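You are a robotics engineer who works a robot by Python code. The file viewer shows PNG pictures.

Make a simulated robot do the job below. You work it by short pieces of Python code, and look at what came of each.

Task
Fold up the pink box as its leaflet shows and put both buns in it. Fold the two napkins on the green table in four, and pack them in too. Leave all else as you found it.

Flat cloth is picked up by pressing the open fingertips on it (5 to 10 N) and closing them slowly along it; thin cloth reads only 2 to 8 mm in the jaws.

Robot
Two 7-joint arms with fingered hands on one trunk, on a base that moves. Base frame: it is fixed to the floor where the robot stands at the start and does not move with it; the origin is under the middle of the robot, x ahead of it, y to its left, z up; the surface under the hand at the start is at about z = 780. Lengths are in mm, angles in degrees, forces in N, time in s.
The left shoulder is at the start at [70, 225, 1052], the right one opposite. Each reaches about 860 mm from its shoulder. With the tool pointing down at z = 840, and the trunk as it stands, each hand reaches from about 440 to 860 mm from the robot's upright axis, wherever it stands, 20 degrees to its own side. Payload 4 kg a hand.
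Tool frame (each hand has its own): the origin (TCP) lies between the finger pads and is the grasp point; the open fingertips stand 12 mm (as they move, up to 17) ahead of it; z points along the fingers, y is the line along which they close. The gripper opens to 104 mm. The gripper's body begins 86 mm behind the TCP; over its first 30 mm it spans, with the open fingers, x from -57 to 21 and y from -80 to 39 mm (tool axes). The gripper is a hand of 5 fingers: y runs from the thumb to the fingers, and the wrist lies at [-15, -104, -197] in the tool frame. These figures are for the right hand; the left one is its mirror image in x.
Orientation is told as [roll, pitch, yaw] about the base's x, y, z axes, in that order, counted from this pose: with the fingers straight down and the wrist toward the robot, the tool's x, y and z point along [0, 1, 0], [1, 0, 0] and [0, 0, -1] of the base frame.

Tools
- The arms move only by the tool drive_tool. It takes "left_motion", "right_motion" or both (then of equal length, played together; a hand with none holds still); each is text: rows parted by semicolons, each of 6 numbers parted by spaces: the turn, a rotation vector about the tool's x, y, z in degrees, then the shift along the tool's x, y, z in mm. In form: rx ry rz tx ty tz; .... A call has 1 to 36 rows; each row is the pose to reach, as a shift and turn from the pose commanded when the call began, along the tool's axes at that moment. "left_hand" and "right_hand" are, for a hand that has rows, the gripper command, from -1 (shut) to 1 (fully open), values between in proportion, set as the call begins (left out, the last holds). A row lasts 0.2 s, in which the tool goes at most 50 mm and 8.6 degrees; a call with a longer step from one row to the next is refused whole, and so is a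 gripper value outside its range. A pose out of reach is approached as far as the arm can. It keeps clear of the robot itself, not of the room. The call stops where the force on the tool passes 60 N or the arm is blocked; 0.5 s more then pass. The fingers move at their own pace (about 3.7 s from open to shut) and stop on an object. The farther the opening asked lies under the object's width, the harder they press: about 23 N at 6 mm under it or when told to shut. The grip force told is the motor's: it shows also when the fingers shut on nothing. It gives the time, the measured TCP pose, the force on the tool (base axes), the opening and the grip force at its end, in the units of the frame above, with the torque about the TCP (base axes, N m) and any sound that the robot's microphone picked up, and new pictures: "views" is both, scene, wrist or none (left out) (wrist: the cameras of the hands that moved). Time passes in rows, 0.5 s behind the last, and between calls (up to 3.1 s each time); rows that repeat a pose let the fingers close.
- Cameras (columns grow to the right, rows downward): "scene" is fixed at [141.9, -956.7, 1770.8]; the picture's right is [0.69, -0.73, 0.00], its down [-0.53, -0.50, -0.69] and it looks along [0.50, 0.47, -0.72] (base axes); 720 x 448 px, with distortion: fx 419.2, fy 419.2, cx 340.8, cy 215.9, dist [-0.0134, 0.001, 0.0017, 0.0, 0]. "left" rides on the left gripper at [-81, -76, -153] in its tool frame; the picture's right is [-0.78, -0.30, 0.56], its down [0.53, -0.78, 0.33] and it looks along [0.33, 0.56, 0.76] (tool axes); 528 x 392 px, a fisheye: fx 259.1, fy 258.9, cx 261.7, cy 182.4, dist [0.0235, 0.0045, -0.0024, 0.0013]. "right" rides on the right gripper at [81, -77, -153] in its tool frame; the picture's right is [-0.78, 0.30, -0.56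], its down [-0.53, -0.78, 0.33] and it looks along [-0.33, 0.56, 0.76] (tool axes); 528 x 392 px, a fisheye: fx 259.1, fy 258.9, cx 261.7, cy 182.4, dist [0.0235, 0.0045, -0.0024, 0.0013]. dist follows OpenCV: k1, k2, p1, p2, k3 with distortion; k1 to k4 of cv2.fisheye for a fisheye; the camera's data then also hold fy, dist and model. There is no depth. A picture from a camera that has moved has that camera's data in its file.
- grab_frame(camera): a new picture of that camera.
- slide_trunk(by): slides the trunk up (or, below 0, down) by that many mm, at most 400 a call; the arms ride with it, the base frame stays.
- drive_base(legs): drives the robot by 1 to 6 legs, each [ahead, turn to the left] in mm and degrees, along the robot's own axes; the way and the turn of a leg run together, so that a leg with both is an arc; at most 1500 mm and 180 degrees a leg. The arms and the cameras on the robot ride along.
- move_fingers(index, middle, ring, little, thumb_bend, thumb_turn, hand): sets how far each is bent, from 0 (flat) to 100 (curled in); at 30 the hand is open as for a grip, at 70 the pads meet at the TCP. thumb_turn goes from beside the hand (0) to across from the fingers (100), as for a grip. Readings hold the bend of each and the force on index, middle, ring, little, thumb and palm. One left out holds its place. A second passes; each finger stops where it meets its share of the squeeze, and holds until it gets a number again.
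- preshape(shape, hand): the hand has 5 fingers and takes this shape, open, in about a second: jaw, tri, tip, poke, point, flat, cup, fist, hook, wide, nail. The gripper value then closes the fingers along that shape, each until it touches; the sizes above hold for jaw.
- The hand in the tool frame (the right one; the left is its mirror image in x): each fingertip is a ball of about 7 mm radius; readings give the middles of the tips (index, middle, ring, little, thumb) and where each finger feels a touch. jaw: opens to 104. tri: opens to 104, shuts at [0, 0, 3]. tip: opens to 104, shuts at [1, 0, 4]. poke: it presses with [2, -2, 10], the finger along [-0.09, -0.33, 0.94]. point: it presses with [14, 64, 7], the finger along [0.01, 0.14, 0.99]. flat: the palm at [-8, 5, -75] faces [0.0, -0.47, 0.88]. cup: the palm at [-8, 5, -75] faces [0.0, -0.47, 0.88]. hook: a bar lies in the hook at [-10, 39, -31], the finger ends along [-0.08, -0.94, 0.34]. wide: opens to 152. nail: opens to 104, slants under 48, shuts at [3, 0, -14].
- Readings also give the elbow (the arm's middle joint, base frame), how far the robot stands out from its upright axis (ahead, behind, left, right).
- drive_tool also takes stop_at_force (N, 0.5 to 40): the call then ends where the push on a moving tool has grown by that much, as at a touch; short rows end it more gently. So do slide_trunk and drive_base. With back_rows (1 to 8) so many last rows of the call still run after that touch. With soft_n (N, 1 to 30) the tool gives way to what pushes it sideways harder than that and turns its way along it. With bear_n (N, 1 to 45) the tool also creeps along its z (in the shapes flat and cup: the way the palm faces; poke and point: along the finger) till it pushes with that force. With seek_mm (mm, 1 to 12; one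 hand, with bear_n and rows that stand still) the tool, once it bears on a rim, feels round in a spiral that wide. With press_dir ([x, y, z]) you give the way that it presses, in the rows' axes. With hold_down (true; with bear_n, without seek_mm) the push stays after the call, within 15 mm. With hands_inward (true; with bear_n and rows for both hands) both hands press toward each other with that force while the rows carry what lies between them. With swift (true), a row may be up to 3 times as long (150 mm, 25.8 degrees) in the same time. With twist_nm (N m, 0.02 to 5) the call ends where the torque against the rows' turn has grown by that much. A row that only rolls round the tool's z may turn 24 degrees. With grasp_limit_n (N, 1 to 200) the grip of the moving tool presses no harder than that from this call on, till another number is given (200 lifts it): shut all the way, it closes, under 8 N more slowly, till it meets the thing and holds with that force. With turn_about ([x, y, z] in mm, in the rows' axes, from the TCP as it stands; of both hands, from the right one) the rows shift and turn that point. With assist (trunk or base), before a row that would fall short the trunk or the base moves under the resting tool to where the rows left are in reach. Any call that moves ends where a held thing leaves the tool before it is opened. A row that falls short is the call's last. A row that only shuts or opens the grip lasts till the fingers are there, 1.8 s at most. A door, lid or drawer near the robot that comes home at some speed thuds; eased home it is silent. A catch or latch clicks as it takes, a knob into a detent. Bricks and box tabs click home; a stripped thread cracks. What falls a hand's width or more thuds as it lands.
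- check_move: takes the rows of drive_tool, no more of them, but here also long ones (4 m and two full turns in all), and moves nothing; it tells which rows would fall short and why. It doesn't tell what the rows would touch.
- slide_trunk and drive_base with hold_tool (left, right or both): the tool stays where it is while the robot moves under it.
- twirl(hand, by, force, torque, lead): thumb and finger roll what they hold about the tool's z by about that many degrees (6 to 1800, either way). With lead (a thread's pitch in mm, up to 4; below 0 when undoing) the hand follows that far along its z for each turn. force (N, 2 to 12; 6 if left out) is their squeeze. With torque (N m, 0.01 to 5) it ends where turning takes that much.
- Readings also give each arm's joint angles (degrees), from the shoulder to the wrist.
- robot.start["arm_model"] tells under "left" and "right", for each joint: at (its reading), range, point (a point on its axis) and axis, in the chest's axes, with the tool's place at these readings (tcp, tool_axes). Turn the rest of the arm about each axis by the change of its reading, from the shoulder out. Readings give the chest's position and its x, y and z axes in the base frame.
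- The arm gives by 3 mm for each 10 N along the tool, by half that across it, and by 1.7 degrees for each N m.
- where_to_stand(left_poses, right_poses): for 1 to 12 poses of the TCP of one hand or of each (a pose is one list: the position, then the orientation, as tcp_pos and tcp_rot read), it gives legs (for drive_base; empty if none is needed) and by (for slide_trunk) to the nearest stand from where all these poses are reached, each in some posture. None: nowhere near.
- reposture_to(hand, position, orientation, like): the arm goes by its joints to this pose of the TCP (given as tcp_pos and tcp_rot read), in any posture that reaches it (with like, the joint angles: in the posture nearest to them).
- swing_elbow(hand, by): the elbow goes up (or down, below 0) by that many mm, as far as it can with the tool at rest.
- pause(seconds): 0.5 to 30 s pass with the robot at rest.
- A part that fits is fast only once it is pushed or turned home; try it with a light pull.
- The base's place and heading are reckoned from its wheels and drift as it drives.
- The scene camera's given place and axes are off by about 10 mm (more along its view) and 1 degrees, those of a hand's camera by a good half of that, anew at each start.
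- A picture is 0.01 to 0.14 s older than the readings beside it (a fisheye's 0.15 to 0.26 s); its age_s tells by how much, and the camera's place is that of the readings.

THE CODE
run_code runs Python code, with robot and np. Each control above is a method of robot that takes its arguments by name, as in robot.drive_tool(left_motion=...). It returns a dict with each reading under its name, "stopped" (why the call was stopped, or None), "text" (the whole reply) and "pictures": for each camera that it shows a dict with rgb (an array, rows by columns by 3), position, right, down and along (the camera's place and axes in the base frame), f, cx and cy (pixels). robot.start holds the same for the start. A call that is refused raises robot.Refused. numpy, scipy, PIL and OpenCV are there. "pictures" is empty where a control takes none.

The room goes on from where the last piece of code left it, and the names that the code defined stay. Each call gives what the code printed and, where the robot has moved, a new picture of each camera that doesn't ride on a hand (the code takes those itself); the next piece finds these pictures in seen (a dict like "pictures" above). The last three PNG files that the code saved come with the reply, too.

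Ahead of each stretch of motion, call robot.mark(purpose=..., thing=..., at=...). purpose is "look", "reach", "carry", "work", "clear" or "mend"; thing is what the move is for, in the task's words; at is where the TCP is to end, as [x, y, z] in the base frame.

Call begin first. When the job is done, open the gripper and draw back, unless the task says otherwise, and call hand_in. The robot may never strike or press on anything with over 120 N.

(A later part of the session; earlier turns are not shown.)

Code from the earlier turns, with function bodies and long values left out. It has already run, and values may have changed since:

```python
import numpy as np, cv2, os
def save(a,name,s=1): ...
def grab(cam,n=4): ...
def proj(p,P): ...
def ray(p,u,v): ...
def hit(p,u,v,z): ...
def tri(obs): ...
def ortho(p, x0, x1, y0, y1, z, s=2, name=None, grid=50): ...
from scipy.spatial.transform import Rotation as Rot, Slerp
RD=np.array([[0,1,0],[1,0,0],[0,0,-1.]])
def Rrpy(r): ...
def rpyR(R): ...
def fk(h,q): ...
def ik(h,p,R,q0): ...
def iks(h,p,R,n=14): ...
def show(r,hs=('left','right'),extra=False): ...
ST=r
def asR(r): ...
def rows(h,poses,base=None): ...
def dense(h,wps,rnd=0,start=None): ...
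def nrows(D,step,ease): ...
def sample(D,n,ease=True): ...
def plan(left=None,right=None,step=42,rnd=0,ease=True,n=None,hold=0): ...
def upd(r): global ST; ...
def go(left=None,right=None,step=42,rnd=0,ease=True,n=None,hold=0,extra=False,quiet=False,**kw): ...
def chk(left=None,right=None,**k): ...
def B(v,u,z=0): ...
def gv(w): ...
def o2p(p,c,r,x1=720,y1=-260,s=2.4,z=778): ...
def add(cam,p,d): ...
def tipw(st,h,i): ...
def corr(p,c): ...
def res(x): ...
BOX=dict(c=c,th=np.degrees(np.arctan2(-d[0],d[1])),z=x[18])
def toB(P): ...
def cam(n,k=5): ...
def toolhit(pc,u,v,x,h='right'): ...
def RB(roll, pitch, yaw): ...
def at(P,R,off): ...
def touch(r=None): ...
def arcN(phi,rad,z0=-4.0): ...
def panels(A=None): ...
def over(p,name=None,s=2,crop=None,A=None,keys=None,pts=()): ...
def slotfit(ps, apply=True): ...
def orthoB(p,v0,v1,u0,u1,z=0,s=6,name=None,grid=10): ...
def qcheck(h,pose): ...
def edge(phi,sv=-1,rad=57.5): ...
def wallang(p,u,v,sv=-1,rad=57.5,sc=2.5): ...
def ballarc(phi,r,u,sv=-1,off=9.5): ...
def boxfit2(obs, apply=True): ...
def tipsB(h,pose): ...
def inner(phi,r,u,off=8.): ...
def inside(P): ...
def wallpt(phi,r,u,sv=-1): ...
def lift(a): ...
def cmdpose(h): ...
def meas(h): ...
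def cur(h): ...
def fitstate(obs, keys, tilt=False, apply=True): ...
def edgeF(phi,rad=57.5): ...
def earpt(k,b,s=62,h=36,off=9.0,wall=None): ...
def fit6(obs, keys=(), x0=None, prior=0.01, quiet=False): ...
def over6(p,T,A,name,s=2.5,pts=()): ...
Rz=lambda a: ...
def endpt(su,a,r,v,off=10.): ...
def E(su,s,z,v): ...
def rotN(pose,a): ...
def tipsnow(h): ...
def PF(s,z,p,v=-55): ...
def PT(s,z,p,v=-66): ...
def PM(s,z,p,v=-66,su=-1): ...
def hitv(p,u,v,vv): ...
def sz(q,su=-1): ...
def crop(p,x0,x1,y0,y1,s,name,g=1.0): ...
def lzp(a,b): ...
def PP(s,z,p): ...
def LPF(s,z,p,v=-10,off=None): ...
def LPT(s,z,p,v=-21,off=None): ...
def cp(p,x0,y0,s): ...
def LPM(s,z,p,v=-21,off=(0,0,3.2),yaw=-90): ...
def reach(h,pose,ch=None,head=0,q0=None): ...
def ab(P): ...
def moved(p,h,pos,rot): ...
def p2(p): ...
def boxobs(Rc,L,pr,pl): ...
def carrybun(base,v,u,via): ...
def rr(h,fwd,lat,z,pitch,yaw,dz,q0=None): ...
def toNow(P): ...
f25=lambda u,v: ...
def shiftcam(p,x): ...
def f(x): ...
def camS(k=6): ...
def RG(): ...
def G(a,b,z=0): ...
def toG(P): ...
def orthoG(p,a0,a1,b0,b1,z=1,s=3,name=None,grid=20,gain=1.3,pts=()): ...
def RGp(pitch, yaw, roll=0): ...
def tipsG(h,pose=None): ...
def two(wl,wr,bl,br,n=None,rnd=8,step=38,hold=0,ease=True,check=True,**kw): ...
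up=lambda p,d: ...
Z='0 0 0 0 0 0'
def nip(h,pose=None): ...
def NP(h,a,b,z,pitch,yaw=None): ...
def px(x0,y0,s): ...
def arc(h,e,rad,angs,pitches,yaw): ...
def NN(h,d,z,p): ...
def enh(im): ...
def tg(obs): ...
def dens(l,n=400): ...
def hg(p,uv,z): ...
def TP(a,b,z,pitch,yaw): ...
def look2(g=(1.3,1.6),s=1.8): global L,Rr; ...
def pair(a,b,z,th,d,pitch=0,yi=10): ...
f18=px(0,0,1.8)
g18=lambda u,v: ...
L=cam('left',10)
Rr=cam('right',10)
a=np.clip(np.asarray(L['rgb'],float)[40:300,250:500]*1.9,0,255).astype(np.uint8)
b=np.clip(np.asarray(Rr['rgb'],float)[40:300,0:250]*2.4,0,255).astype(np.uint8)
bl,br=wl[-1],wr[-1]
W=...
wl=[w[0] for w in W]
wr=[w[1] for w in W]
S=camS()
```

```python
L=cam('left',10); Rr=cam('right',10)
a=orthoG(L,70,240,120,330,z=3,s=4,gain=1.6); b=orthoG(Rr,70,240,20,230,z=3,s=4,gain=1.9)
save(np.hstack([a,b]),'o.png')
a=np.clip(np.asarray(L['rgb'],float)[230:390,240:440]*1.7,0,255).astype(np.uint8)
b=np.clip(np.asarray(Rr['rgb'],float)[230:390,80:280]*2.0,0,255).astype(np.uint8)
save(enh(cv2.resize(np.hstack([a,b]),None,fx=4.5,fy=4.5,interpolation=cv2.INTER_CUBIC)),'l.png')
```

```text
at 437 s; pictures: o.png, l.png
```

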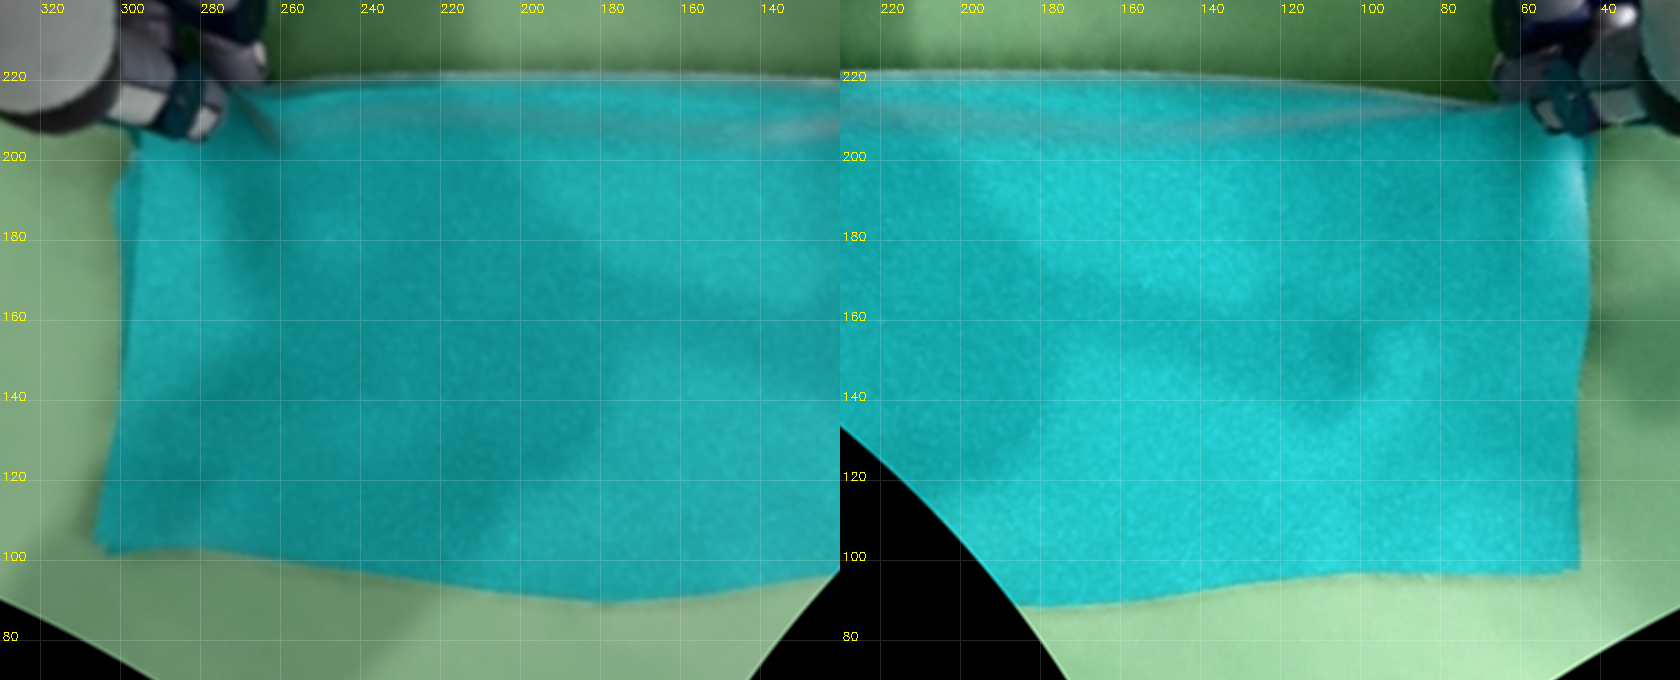

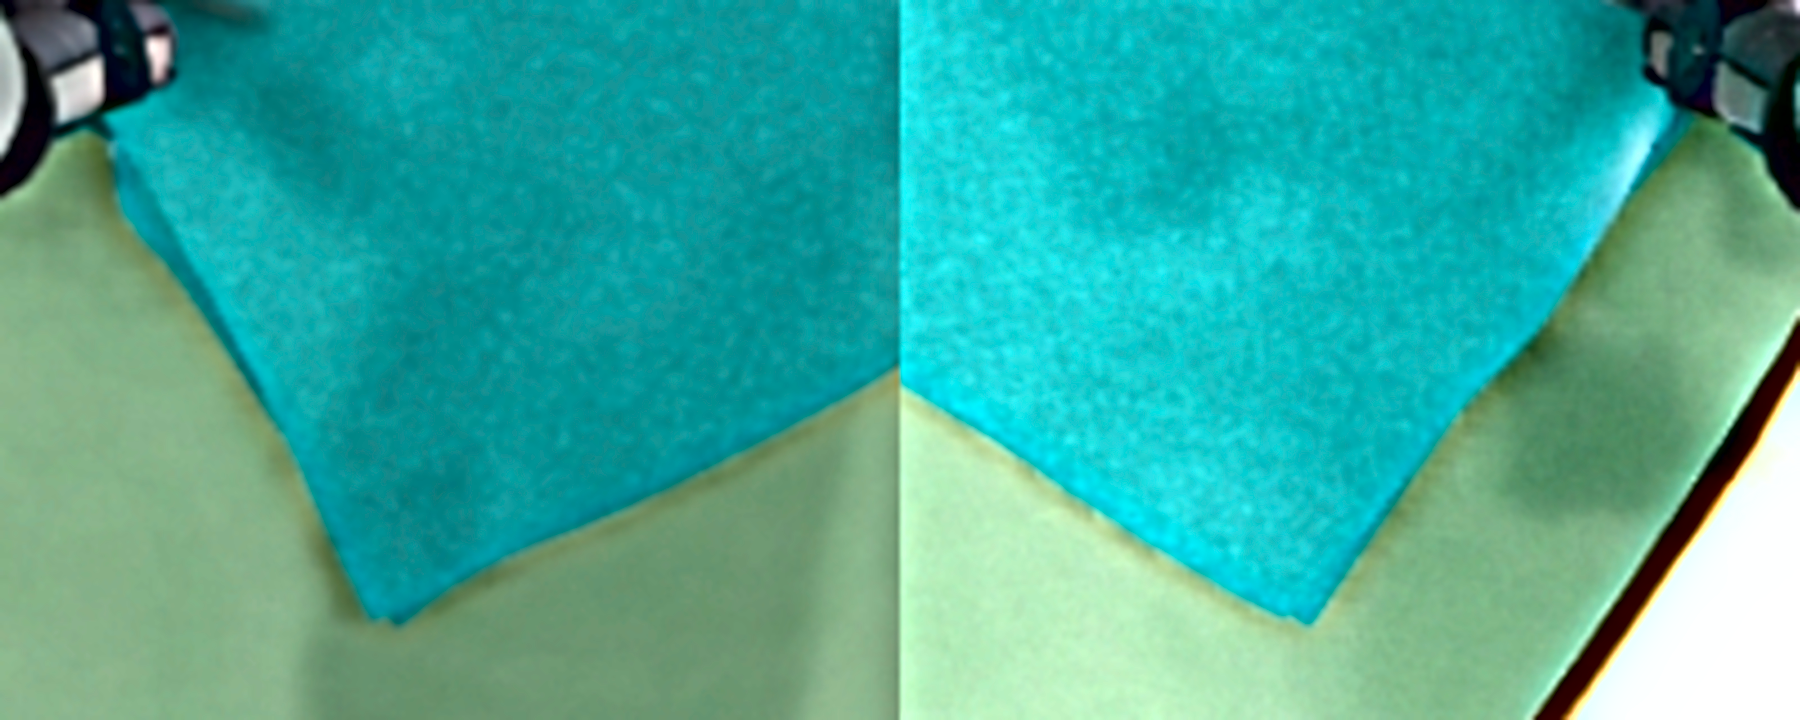

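```python
bl,br=wl[-1],wr[-1]
wl=[up(bl,30),TP(170,310,70,0,-10),TP(80,350,55,-15,-10)]
wr=[up(br,32),TP(195,110,62,4,45),TP(156,172.5,42,0,88),TP(156,172.5,26,0,90)]
Dl=dense('left',wl,8,start=bl);Dr=dense('right',wr,8,start=br); n=max(nrows(Dl,38,True),nrows(Dr,40,True))
m=dict(left_motion=rows('left',[bl]*2+sample(Dl,n),base=bl),right_motion=rows('right',[br]*2+sample(Dr,n),base=br))
t=robot.check_move(**m)['text']; print(n,t[:200])
assert t.startswith('every')
robot.mark(purpose='reach',thing='teal napkin',at=list(wr[-1][0]))
r=upd(robot.drive_tool(**m,left_hand=gv(30),right_hand=gv(58))); show(r,extra=True)
look2(); print(tipsG('right'))
a=orthoG(L,70,240,120,330,z=3,s=4,gain=1.6); b=orthoG(Rr,70,240,20,230,z=3,s=4,gain=1.9)
save(np.hstack([a,b]),'o.png')
```

```text
16 every row is in reach
left fingertips at the last pose, as now bent (base frame): [[614.0, 59.0, 830.0], [623.0, 78.0, 831.0], [624.0, 95.0, 835.0], [630.0, 108.0, 848.0], [607.0, 72.0, 829.0]]
right 
t 441.9 stopped: None
  left [611.3, 69.7, 834.1] [2.5, -14.9, -27.7] F [1.7, -2.2, 1.8] w 30.6 gf 0.1 ff [0.0, 0.1, 0.0, 0.1, 0.1, 0.0]
    tips [[-6.4, 22.2, 4.0], [11.2, 21.9, 2.8], [27.2, 22.7, 0.6], [43.5, 25.2, -12.3], [-0.3, -23.0, 2.8]] bend [58.0, 59.0, 59.0, 58.0, 58.0, 100.0] q [22.9, 49.8, -48.7, 126.1, 7.4, -66.1, 54.9] elb [393.0, 443.0, 971.0]
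  right [630.4, -122.8, 804.8] [0.1, 0.0, 72.2] F [-0.6, -0.5, 1.0] w 57.8 gf 0.1 ff [0.0, 0.0, 0.0, 0.0, 0.0, 0.0]
    tips [[5.1, 35.8, 3.9], [-11.2, 35.9, 3.7], [-28.6, 36.8, -0.9], [-42.7, 37.1, -13.0], [-0.4, -36.9, 3.2]] bend [48.0, 47.0, 48.0, 48.0, 48.0, 100.0] q [55.4, 13.4, -57.5, 64.5, 79.7, -70.7, -55.0] elb [318.0, -326.0, 996.0]
  > left joints allow a turn about the tool's z of: [260.0, -90.0]
  > right joints allow a turn about the tool's z of: [160.0, -40.0]
[[151.3 208.1  21.9]
 [167.6 208.2  22.1]
 [185.  209.   26.7]
 [199.2 209.3  38.7]
 [156.6 135.4  22.6]]
at 442 s; pictures: scene, lr.png, o.png
```

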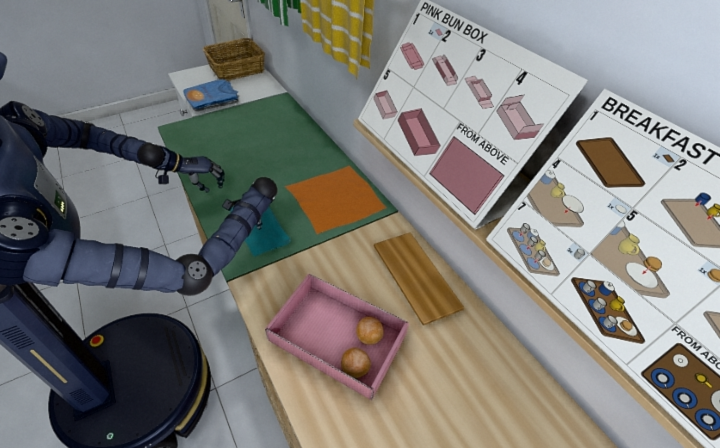

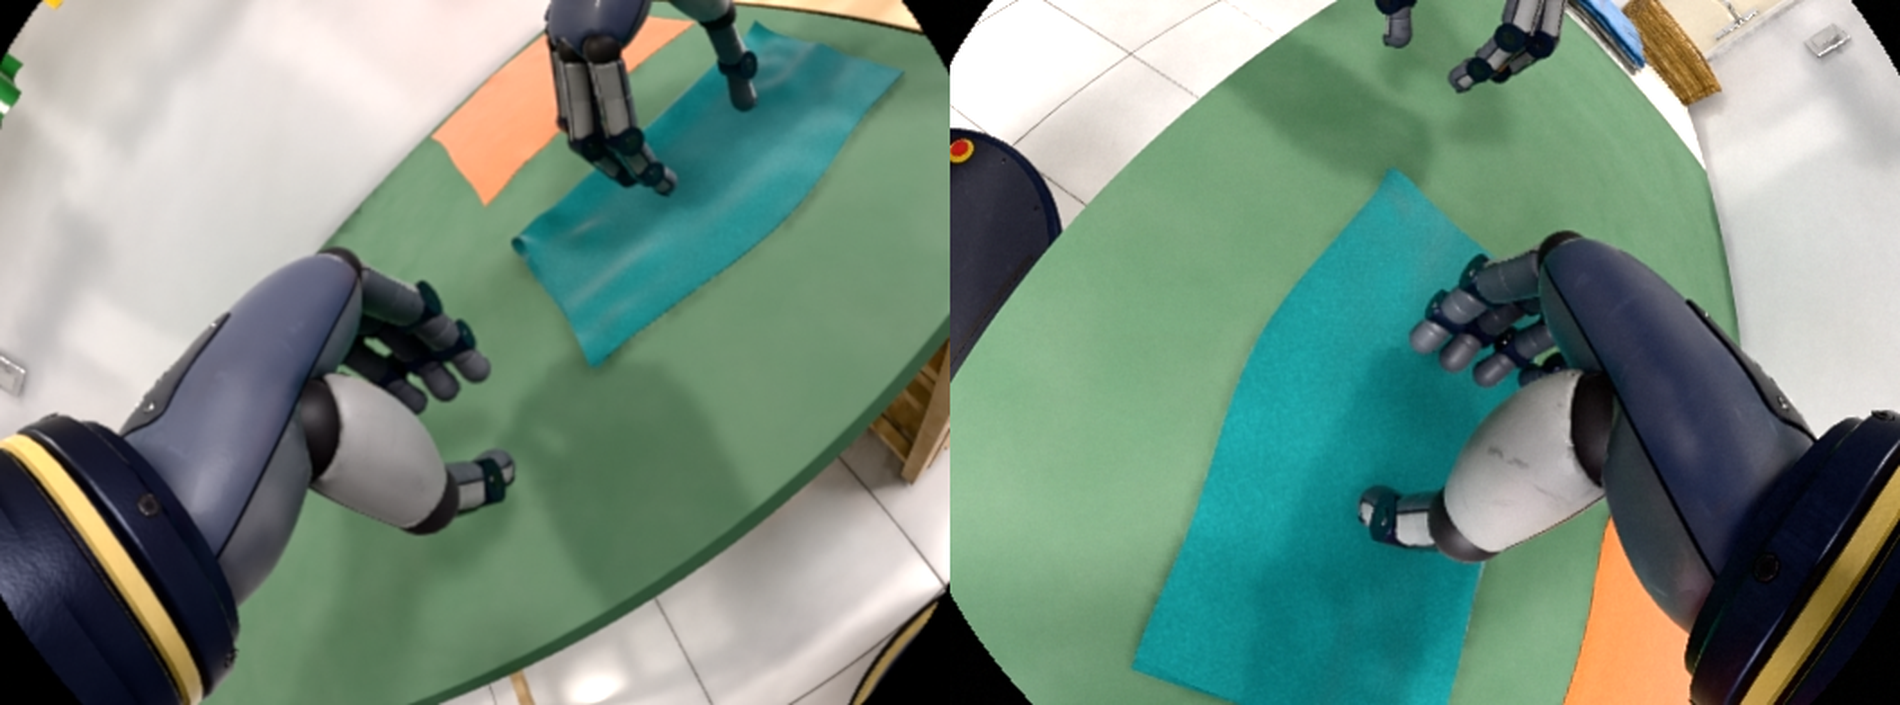

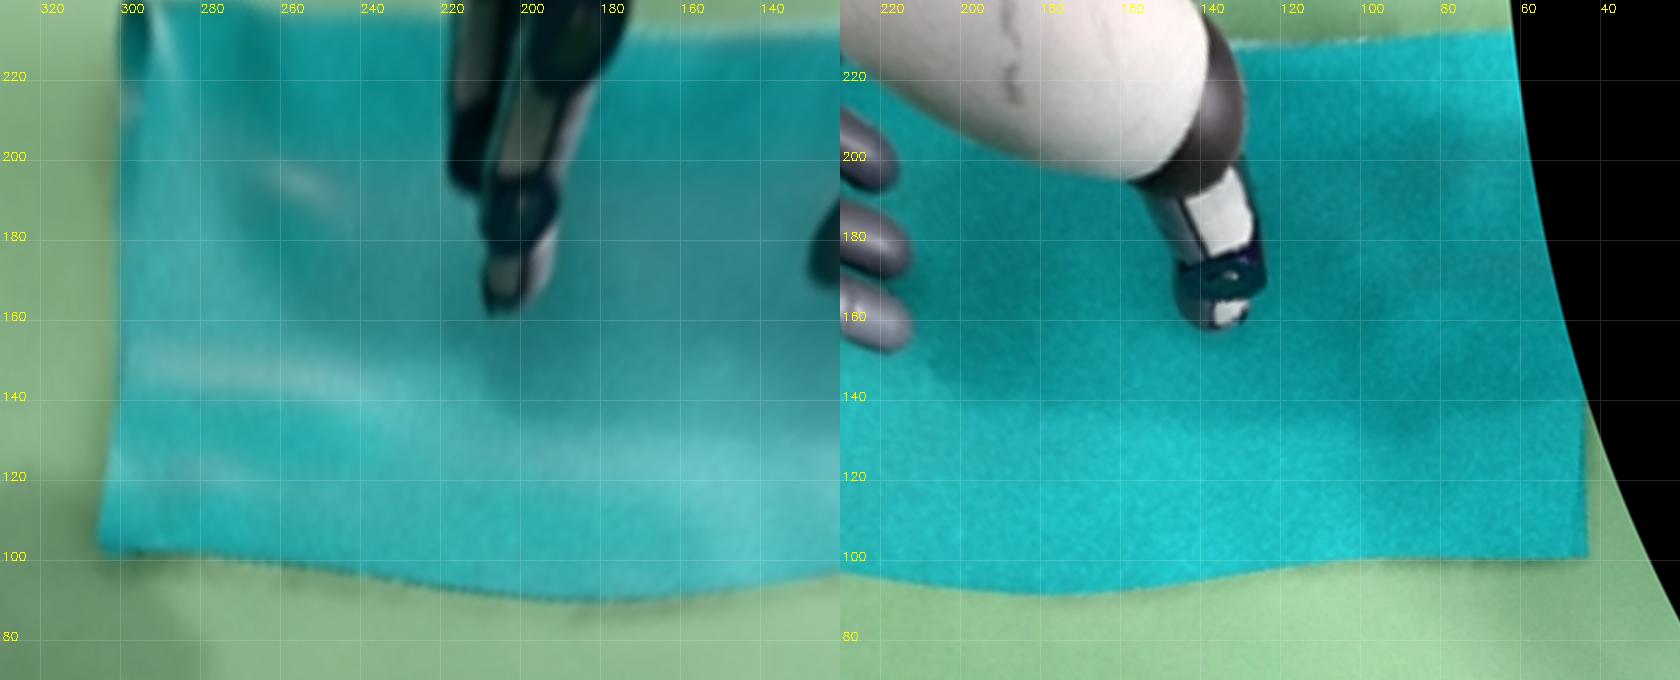

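```python
robot.mark(purpose='reach',thing='teal napkin',at=list(G(156,172.5,13)))
r=upd(robot.drive_tool(right_motion='0 0 0 0 0 5; 0 0 0 0 0 9; 0 0 0 0 0 10; 0 0 0 0 0 10; 0 0 0 0 0 10',bear_n=8)); show(r,['right'],True); print(tipsG('right'))
robot.mark(purpose='work',thing='teal napkin',at=list(G(156,172.5,13)))
r=upd(robot.drive_tool(right_motion='; '.join([Z]*4),right_hand=gv(28),bear_n=8)); show(r,['right'],True); print(tipsG('right'))
look2()
a=np.clip(np.asarray(L['rgb'],float)[0:215,275:515]*1.5,0,255).astype(np.uint8)
save(enh(cv2.resize(a,None,fx=5,fy=5,interpolation=cv2.INTER_CUBIC)),'l.png')
```

```text
t 443.2 stopped: None
  right [631.3, -122.4, 792.9] [-0.3, -0.3, 72.1] F [0.5, -1.4, 8.9] w 57.8 gf 0.1 ff [0.0, 0.1, 0.0, 0.0, 0.1, 0.1]
    tips [[5.1, 35.8, 3.9], [-11.2, 35.9, 3.7], [-28.6, 36.8, -0.9], [-42.7, 37.1, -13.0], [-0.3, -38.1, 2.9]] bend [48.0, 48.0, 48.0, 48.0, 48.0, 100.0] q [54.4, 12.9, -57.5, 62.9, 79.5, -69.4, -56.8] elb [317.0, -322.0, 992.0]
  > right joints allow a turn about the tool's z of: [150.0, -40.0]
[[152.2 208.8  10.2]
 [168.5 208.8  10.4]
 [185.8 209.6  15.1]
 [199.9 209.8  27.3]
 [157.2 134.9  10.8]]
t 445.3 stopped: None
  right [631.6, -121.6, 791.8] [-0.3, -0.4, 72.1] F [2.1, 1.2, 7.9] w 18.7 gf 0.8 ff [0.0, 0.0, 0.0, 0.0, 0.1, 0.0]
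    tips [[5.2, 10.7, 1.7], [-10.5, 13.8, 2.7], [-27.4, 10.0, -0.3], [-41.5, 12.0, -12.0], [1.1, -12.9, 0.7]] bend [69.0, 65.0, 68.0, 69.0, 62.0, 100.0] q [54.3, 12.8, -57.5, 62.8, 79.4, -69.3, -56.9] elb [317.0, -322.0, 991.0]
  > right joints allow a turn about the tool's z of: [150.0, -40.0]
[[152.  184.6  11.1]
 [167.7 187.6  10.3]
 [184.5 183.7  13.3]
 [198.6 185.5  25.1]
 [155.9 160.9  12. ]]
at 445 s; pictures: scene, lr.png, l.png
```

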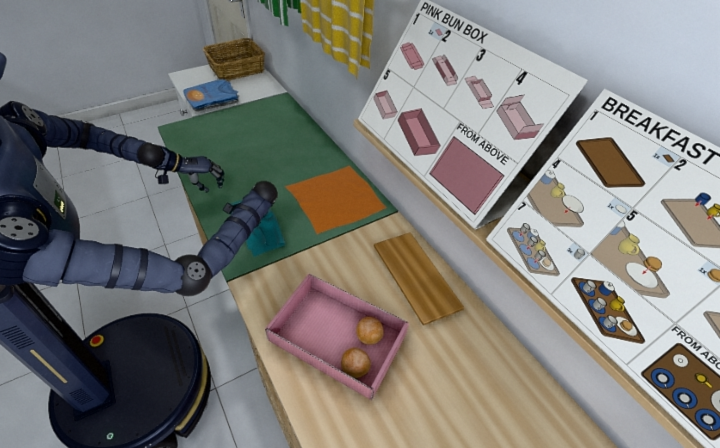

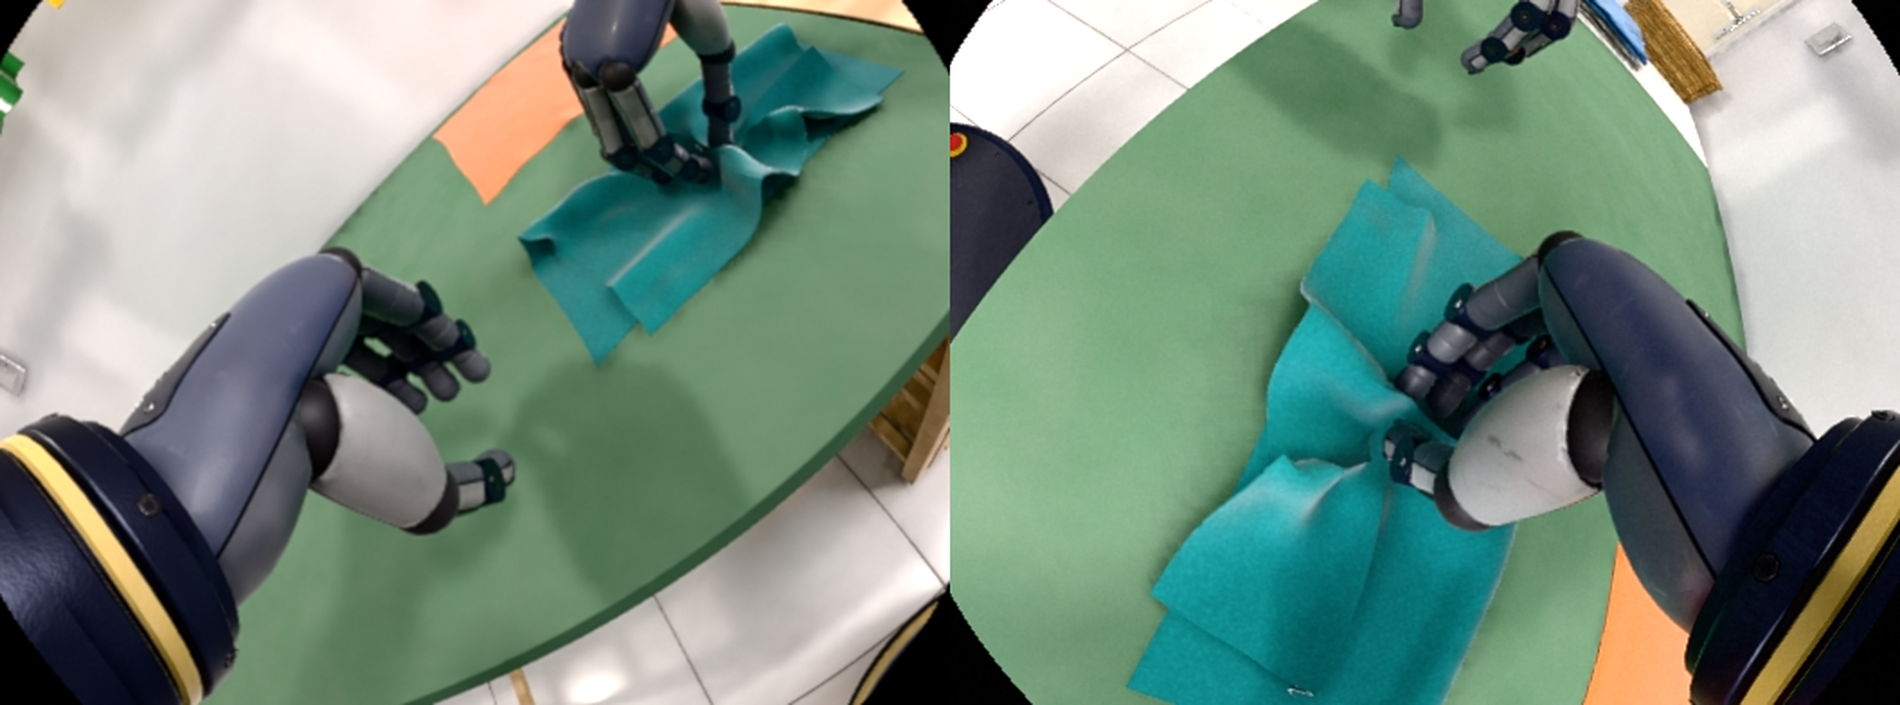

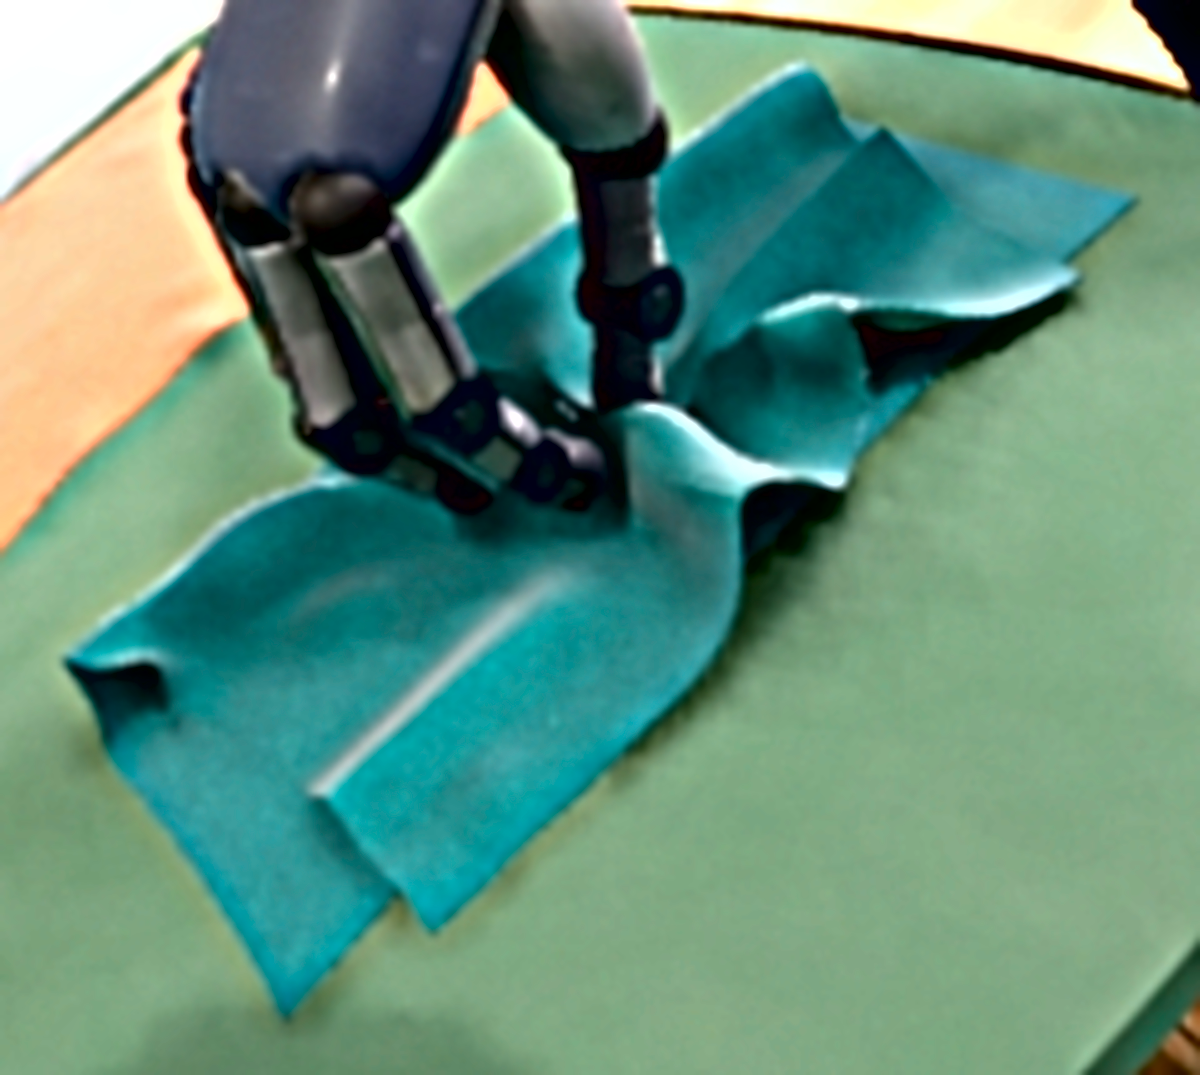

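```python
robot.mark(purpose='mend',thing='teal napkin',at=list(G(156,172.5,13)))
r=upd(robot.drive_tool(right_motion='; '.join([Z]*7),right_hand=gv(60),bear_n=4)); show(r,['right'],True); print(tipsG('right'))
look2()
print(BOX)
S=camS(10); crop(S,250,430,255,415,6,'s.png',1.0)
```

```text
t 448.1 stopped: None
  right [631.4, -121.7, 792.8] [-0.2, -0.3, 72.1] F [1.9, 2.7, 4.3] w 27.5 gf 0.2 ff [0.0, 0.2, 0.0, 0.0, 0.0, 0.0]
    tips [[6.0, 17.5, 2.8], [-11.0, 25.7, 2.7], [-28.0, 17.6, -0.3], [-42.5, 19.0, -12.0], [0.4, -15.9, 2.4]] bend [62.0, 57.0, 63.0, 63.0, 62.0, 100.0] q [54.4, 12.9, -57.4, 63.0, 79.4, -69.5, -56.6] elb [317.0, -322.0, 991.0]
  > right joints allow a turn about the tool's z of: [150.0, -40.0]
[[151.  191.2  11.1]
 [168.1 199.3  11.3]
 [185.  191.1  14.3]
 [199.5 192.4  26. ]
 [156.5 157.8  11.3]]
{'c': array([ 545.27540132, -590.12316863]), 'th': np.float64(14.880833842628762), 'z': np.float64(782.7130431451862)}
at 448 s; pictures: scene, lr.png, s.png
```

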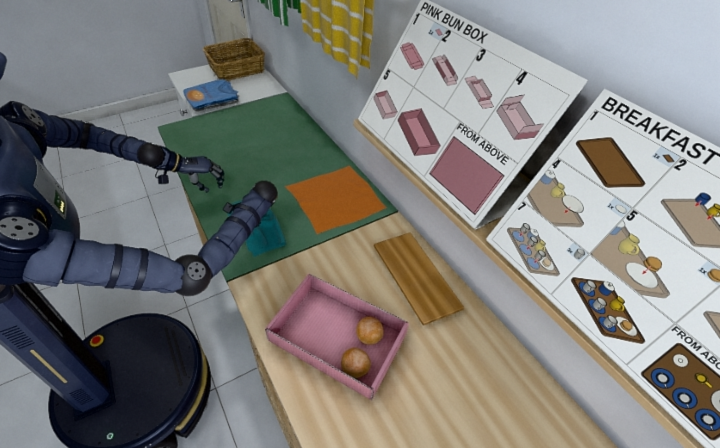

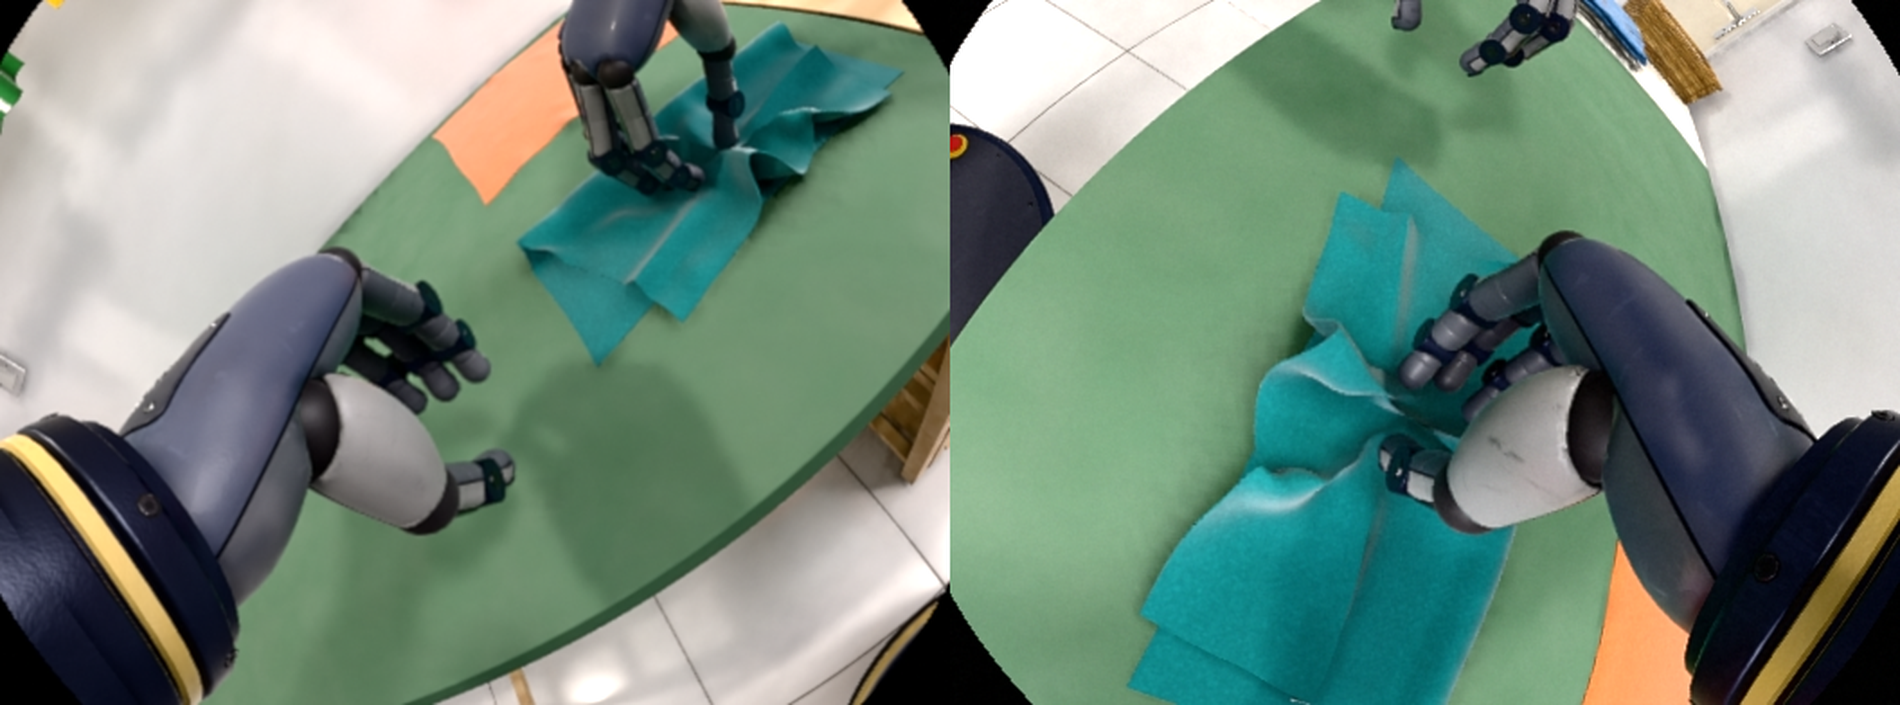

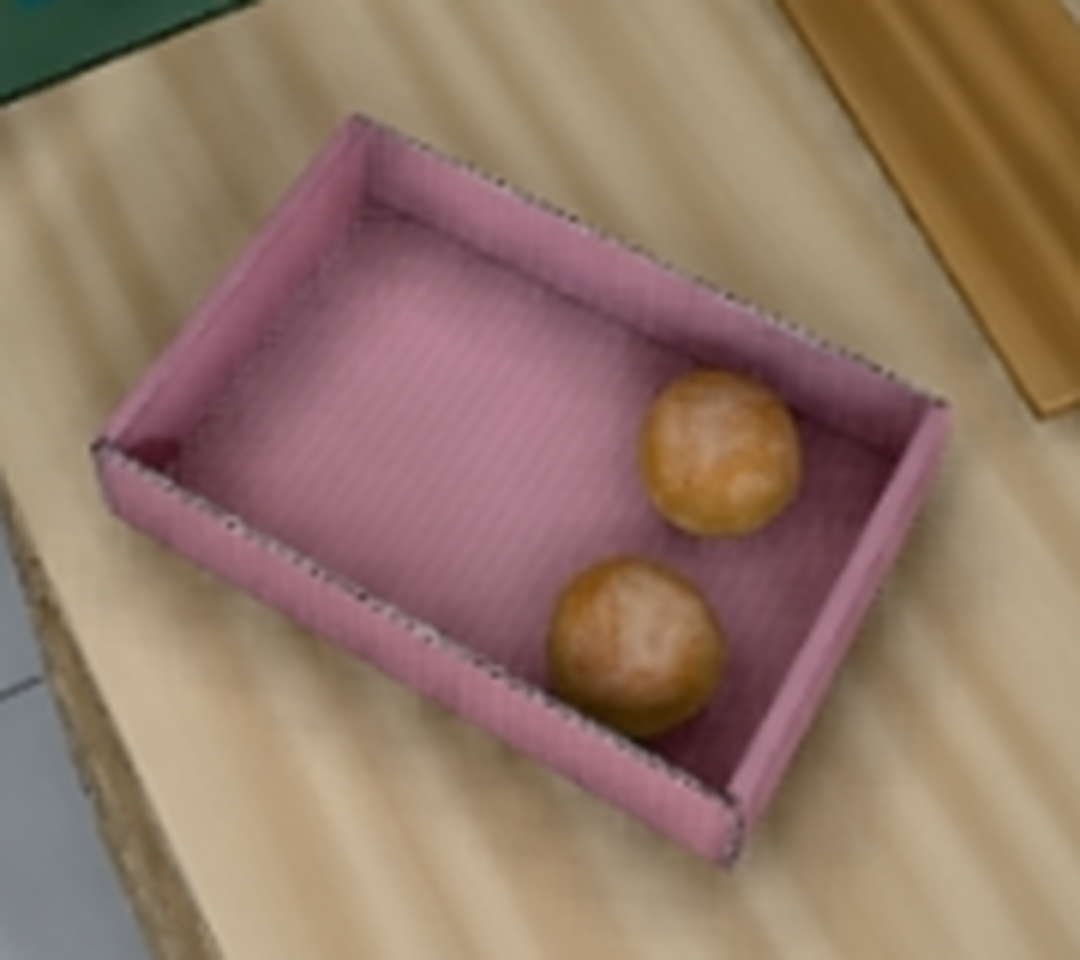

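```python
fb=px(250,255,6)
names={'NL':(-100,150,59),'FL':(100,150,59),'NR':(-100,-150,59),'FR':(100,-150,59)}
def fitbox(p,d,f):
    obs=[(p,(f(*q)[0]+.5)*2.5-.5,(f(*q)[1]+.5)*2.5-.5,None,names[k]) for k,q in d.items()]
    fitstate(obs,[])
fitbox(S,{'NL':(96,446),'FL':(356,117),'FR':(948,403),'NR':(738,803)},fb)
print([toB(hit(S,*fb(*q),BOX['z']+22)).round() for q in [(720,452),(636,645)]], toG(B(0,50)).round(), toG(B(0,0)).round())
print([l for l in ST['text'].split('\n') if l.startswith(('robot x','stands','chest','trunk'))])
def rpy(R): return Rot.from_matrix(R@RD.T).as_euler('xyz',degrees=True)
def P6(p): return [float(x) for x in np.r_[p[0],rpy(p[1])].round(1)]
bl=wl[-1]; br=cur('right')
for b0 in (175,230):
  for yaw in (-90,-110,-130):
    t=robot.check_move(left_motion=rows('left',[TP(100,b0+60,50,0,yaw*.6),TP(100,b0,13,0,yaw),TP(100,b0,170,0,yaw)],base=bl))['text']; print('left',b0,yaw,t.split('\nleft fing')[0][:330])
```

```text
[ 522.4 -593.4   13.3] {} [-1.7 -0.2 -0.3 -1.9  1.7 -0.6  0.3  2.1]
[array([ 48., -68.,  22.]), array([-45., -78.,  22.])] [ 170. -266.    4.] [ 196. -309.    4.]
['trunk travel left (down, up): [-667.0, 273.0]', 'robot x, y, heading: [83.8, 54.1, -18.6]', 'stands out: [640.0, 270.0, 540.0, 360.0]', 'chest position: [83.4, 54.4, 1172.1]', 'chest axes: [[0.948, -0.3183, 0.0005], [0.3183, 0.948, -0.0004], [-0.0004, 0.0005, 1.0]]']
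left 175 -90 every row is in reach
left 175 -110 every row is in reach
left 175 -130 every row is in reach
left 230 -90 every row is in reach
left 230 -110 every row is in reach
left 230 -130 every row is in reach
at 448 s; pictures: scene
```

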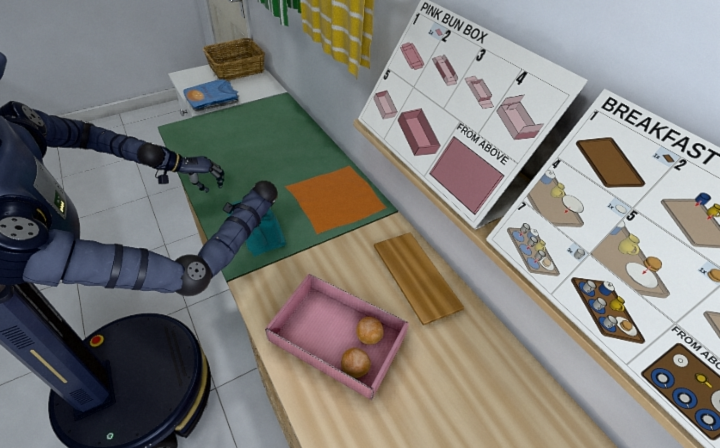

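```python
RP=np.array([83.8,54.1,0])
def unturn(p,d,fw=0):
    hd=np.radians(-18.6+d); M=Rot.from_euler('z',-d,degrees=True).as_matrix()
    return (M@(p[0]-RP-fw*np.array([np.cos(hd),np.sin(hd),0]))+RP,M@p[1])
def bpair(u,z,d=108,yl=42,yr=48,tilt=8,v=0):
    Rl=Rot.from_rotvec(np.radians(tilt)*(B(0,1)-B(0,0))).as_matrix()
    return (B(v+d/2,u,z),Rl@RB(0,0,-90-yl)),(B(v-d/2,u,z),Rl.T@RB(0,0,-90+yr))
p=bpair(100,30); print([toB(q[0]+q[1]@np.array([0,0,-100.])).round() for q in p])
W=[bpair(90,210),bpair(-10,165),bpair(60,100),bpair(105,30)]
for d,fw in [(-35,0),(-45,0),(-55,0),(-65,0),(-45,80),(-55,80)]:
    t=robot.check_move(left_motion=rows('left',[unturn(w[0],d,fw) for w in W],base=bl),right_motion=rows('right',[unturn(w[1],d,fw) for w in W],base=br))['text']
    print(d,fw,t.split('\nleft fing')[0][:600]); print()
r=robot.where_to_stand(left_poses=[P6(w[0]) for w in W],right_poses=[P6(w[1]) for w in W]); print(r['text'])
```

```text
[array([ 68., 100., 129.]), array([-68., 100., 129.])]
-35 0 left hand would fall short: row 2, 3, 4 (row 2: the arm is stretched; short by 98.0 mm and 0.0 degrees; another posture of the arm reaches the last pose; with assist the robot looks for a place from which the rows are in reach)

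-45 0 left hand would fall short: row 2, 3 (row 2: the arm is stretched; short by 53.0 mm and 0.0 degrees; another posture of the arm reaches the last pose; with assist the robot looks for a place from which the rows are in reach)
right hand would fall short: row 2 (row 2: the arm is stretched; short by 4.0 mm and 0.0 degrees; another posture of the arm reaches the last pose; with assist the robot looks for a place from which the rows are in reach)

-55 0 left hand would fall short: row 2 (row 2: the arm is stretched; short by 12.0 mm and 0.0 degrees; another posture of the arm reaches the last pose; with assist the robot looks for a place from which the rows are in reach)
right hand would fall short: row 2, 3 (row 2: the arm is stretched; short by 55.0 mm and 0.0 degrees; another posture of the arm reaches the last pose; with assist the robot looks for a place from which the rows are in reach)

-65 0 right hand would fall short: row 1, 2, 3, 4 (row 1: the arm would meet the robot's body; short by 24.0 mm and 2.0 degrees; no clear posture reaches the last pose from here; it does with the base 100.0 mm ahead and 0.0 to the left and the trunk moved by -150.0; with assist the robot looks for a place from which the rows are in reach)

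-45 80 every row is in reach

-55 80 every row is in reach

legs: [[0.0, -63.4], [335.4, 0.0], [0.0, 48.4]]
by: -100.0
at 448 s; pictures: scene
```

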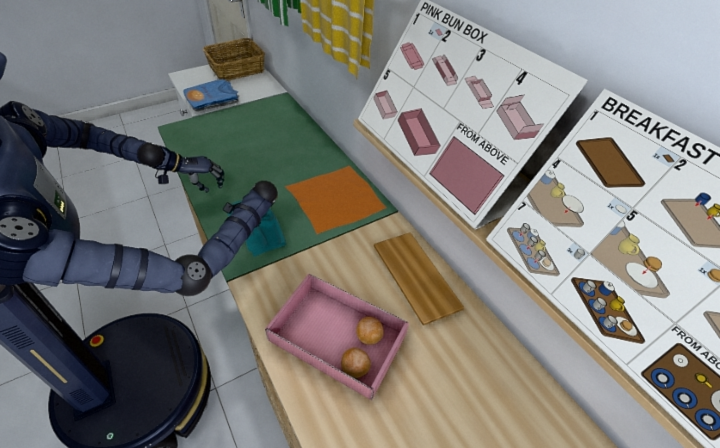

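```python
L=cam('left',10)
a=np.clip(np.asarray(L['rgb'],float)[0:215,275:515]*1.5,0,255).astype(np.uint8)
save(enh(cv2.resize(a,None,fx=5,fy=5,interpolation=cv2.INTER_CUBIC)),'l.png')
orthoG(L,60,260,20,330,z=10,s=4,gain=1.5,name='o.png')
```

```text
at 448 s; pictures: l.png, o.png
```

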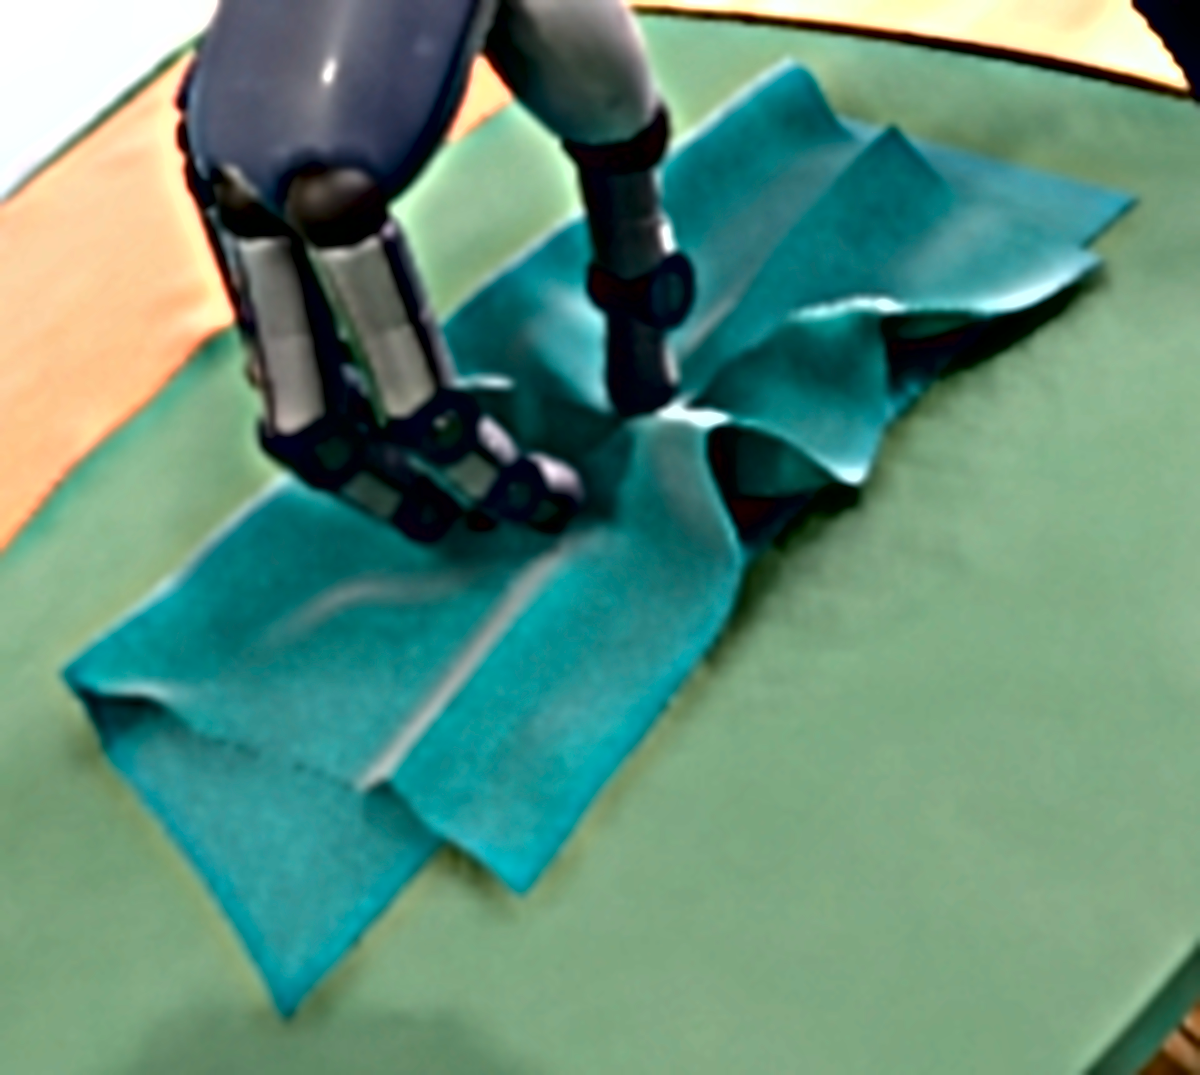

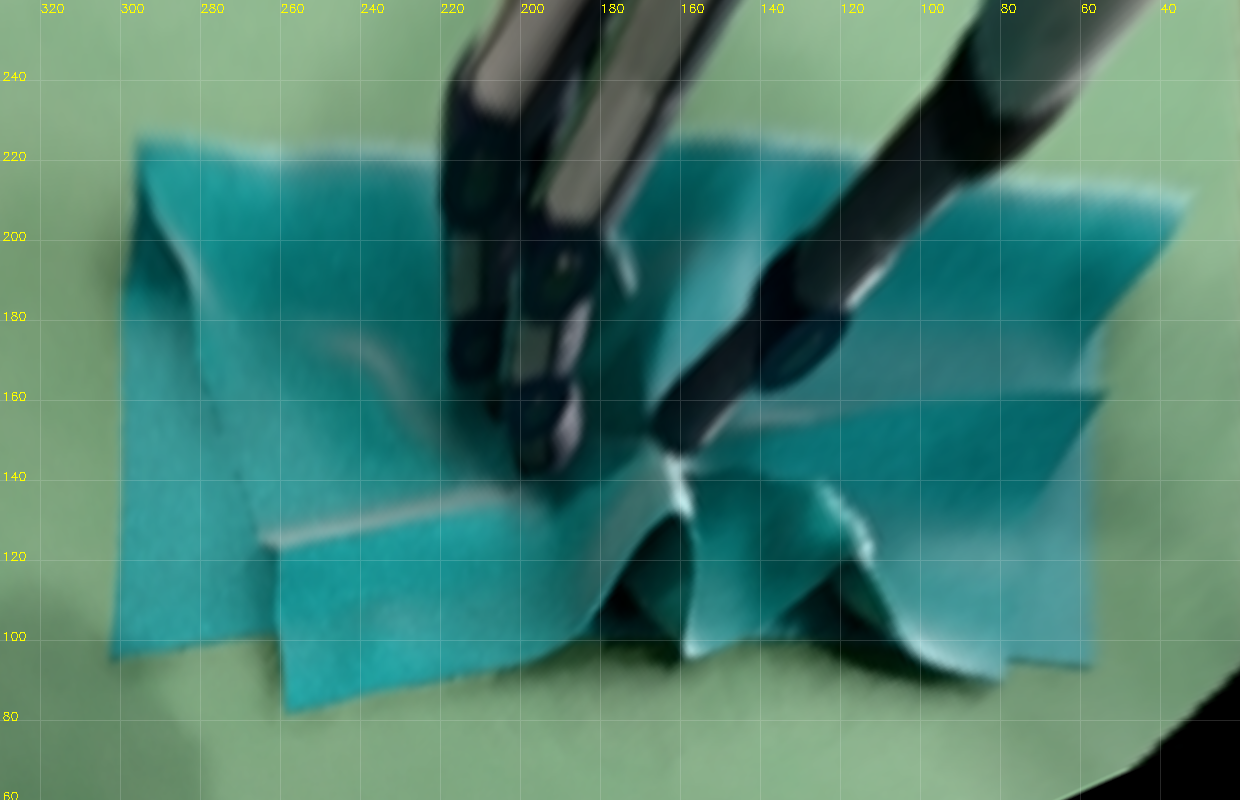

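```python
bl=wl[-1]; br=cur('right'); print(toG(br[0]))
wl=[TP(130,335,70,-10,-10),TP(200,288,55,-2,-8),TP(211,276,36,0,-10)]
wr=[up(br,42),TP(180,110,62,0,42),TP(197,68,52,0,12),TP(199,66,38,0,10)]
robot.mark(purpose='mend',thing='teal napkin',at=list(wr[-1][0]))
r=two(wl,wr,bl,br,step=40,left_hand=gv(29),right_hand=gv(29))
look2(); print(tipsG('left'),tipsG('right'))
```

```text
[156.32367294 171.5410364   10.12206984]
t 451.8 stopped: None
  left [714.2, -40.6, 814.8] [-0.1, -0.1, -27.5] F [0.9, -1.9, 2.0] w 30.6 gf 0.0 ff [0.0, 0.0, 0.1, 0.0, 0.0, 0.0]
    tips [[-6.2, 21.4, 3.3], [11.2, 21.9, 2.8], [27.2, 22.7, 0.6], [43.5, 25.2, -12.3], [-0.3, -23.0, 2.8]] bend [59.0, 59.0, 59.0, 58.0, 58.0, 100.0] q [46.2, 25.0, -52.3, 87.5, 27.4, -70.5, 38.2] elb [479.0, 290.0, 968.0]
  right [639.7, -237.3, 815.5] [1.0, 0.0, -7.5] F [0.1, -0.2, 0.4] w 30.9 gf 0.1 ff [0.0, 0.0, 0.0, 0.1, 0.0, 0.0]
    tips [[5.6, 21.8, 4.2], [-10.8, 21.9, 3.5], [-28.4, 22.1, 0.3], [-42.8, 23.6, -11.3], [-0.4, -22.1, 2.7]] bend [59.0, 59.0, 59.0, 59.0, 58.0, 100.0] q [45.2, 24.4, -51.5, 88.7, 28.1, -70.6, 36.7] elb [254.0, -369.0, 964.0]
  > left joints allow a turn about the tool's z of: [100.0, -120.0]
  > right joints allow a turn about the tool's z of: [120.0, -110.0]
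[[231.4 266.2  32.5]
 [234.8 283.3  33. ]
 [238.4 298.9  35.2]
 [243.6 314.6  48.1]
 [188.6 279.7  33. ]] [[220.3  75.4  32.4]
 [223.2  59.3  32.8]
 [226.5  41.9  35.7]
 [230.6  27.8  47.1]
 [178.1  61.8  33.8]]
at 452 s; pictures: scene, lr.png
```

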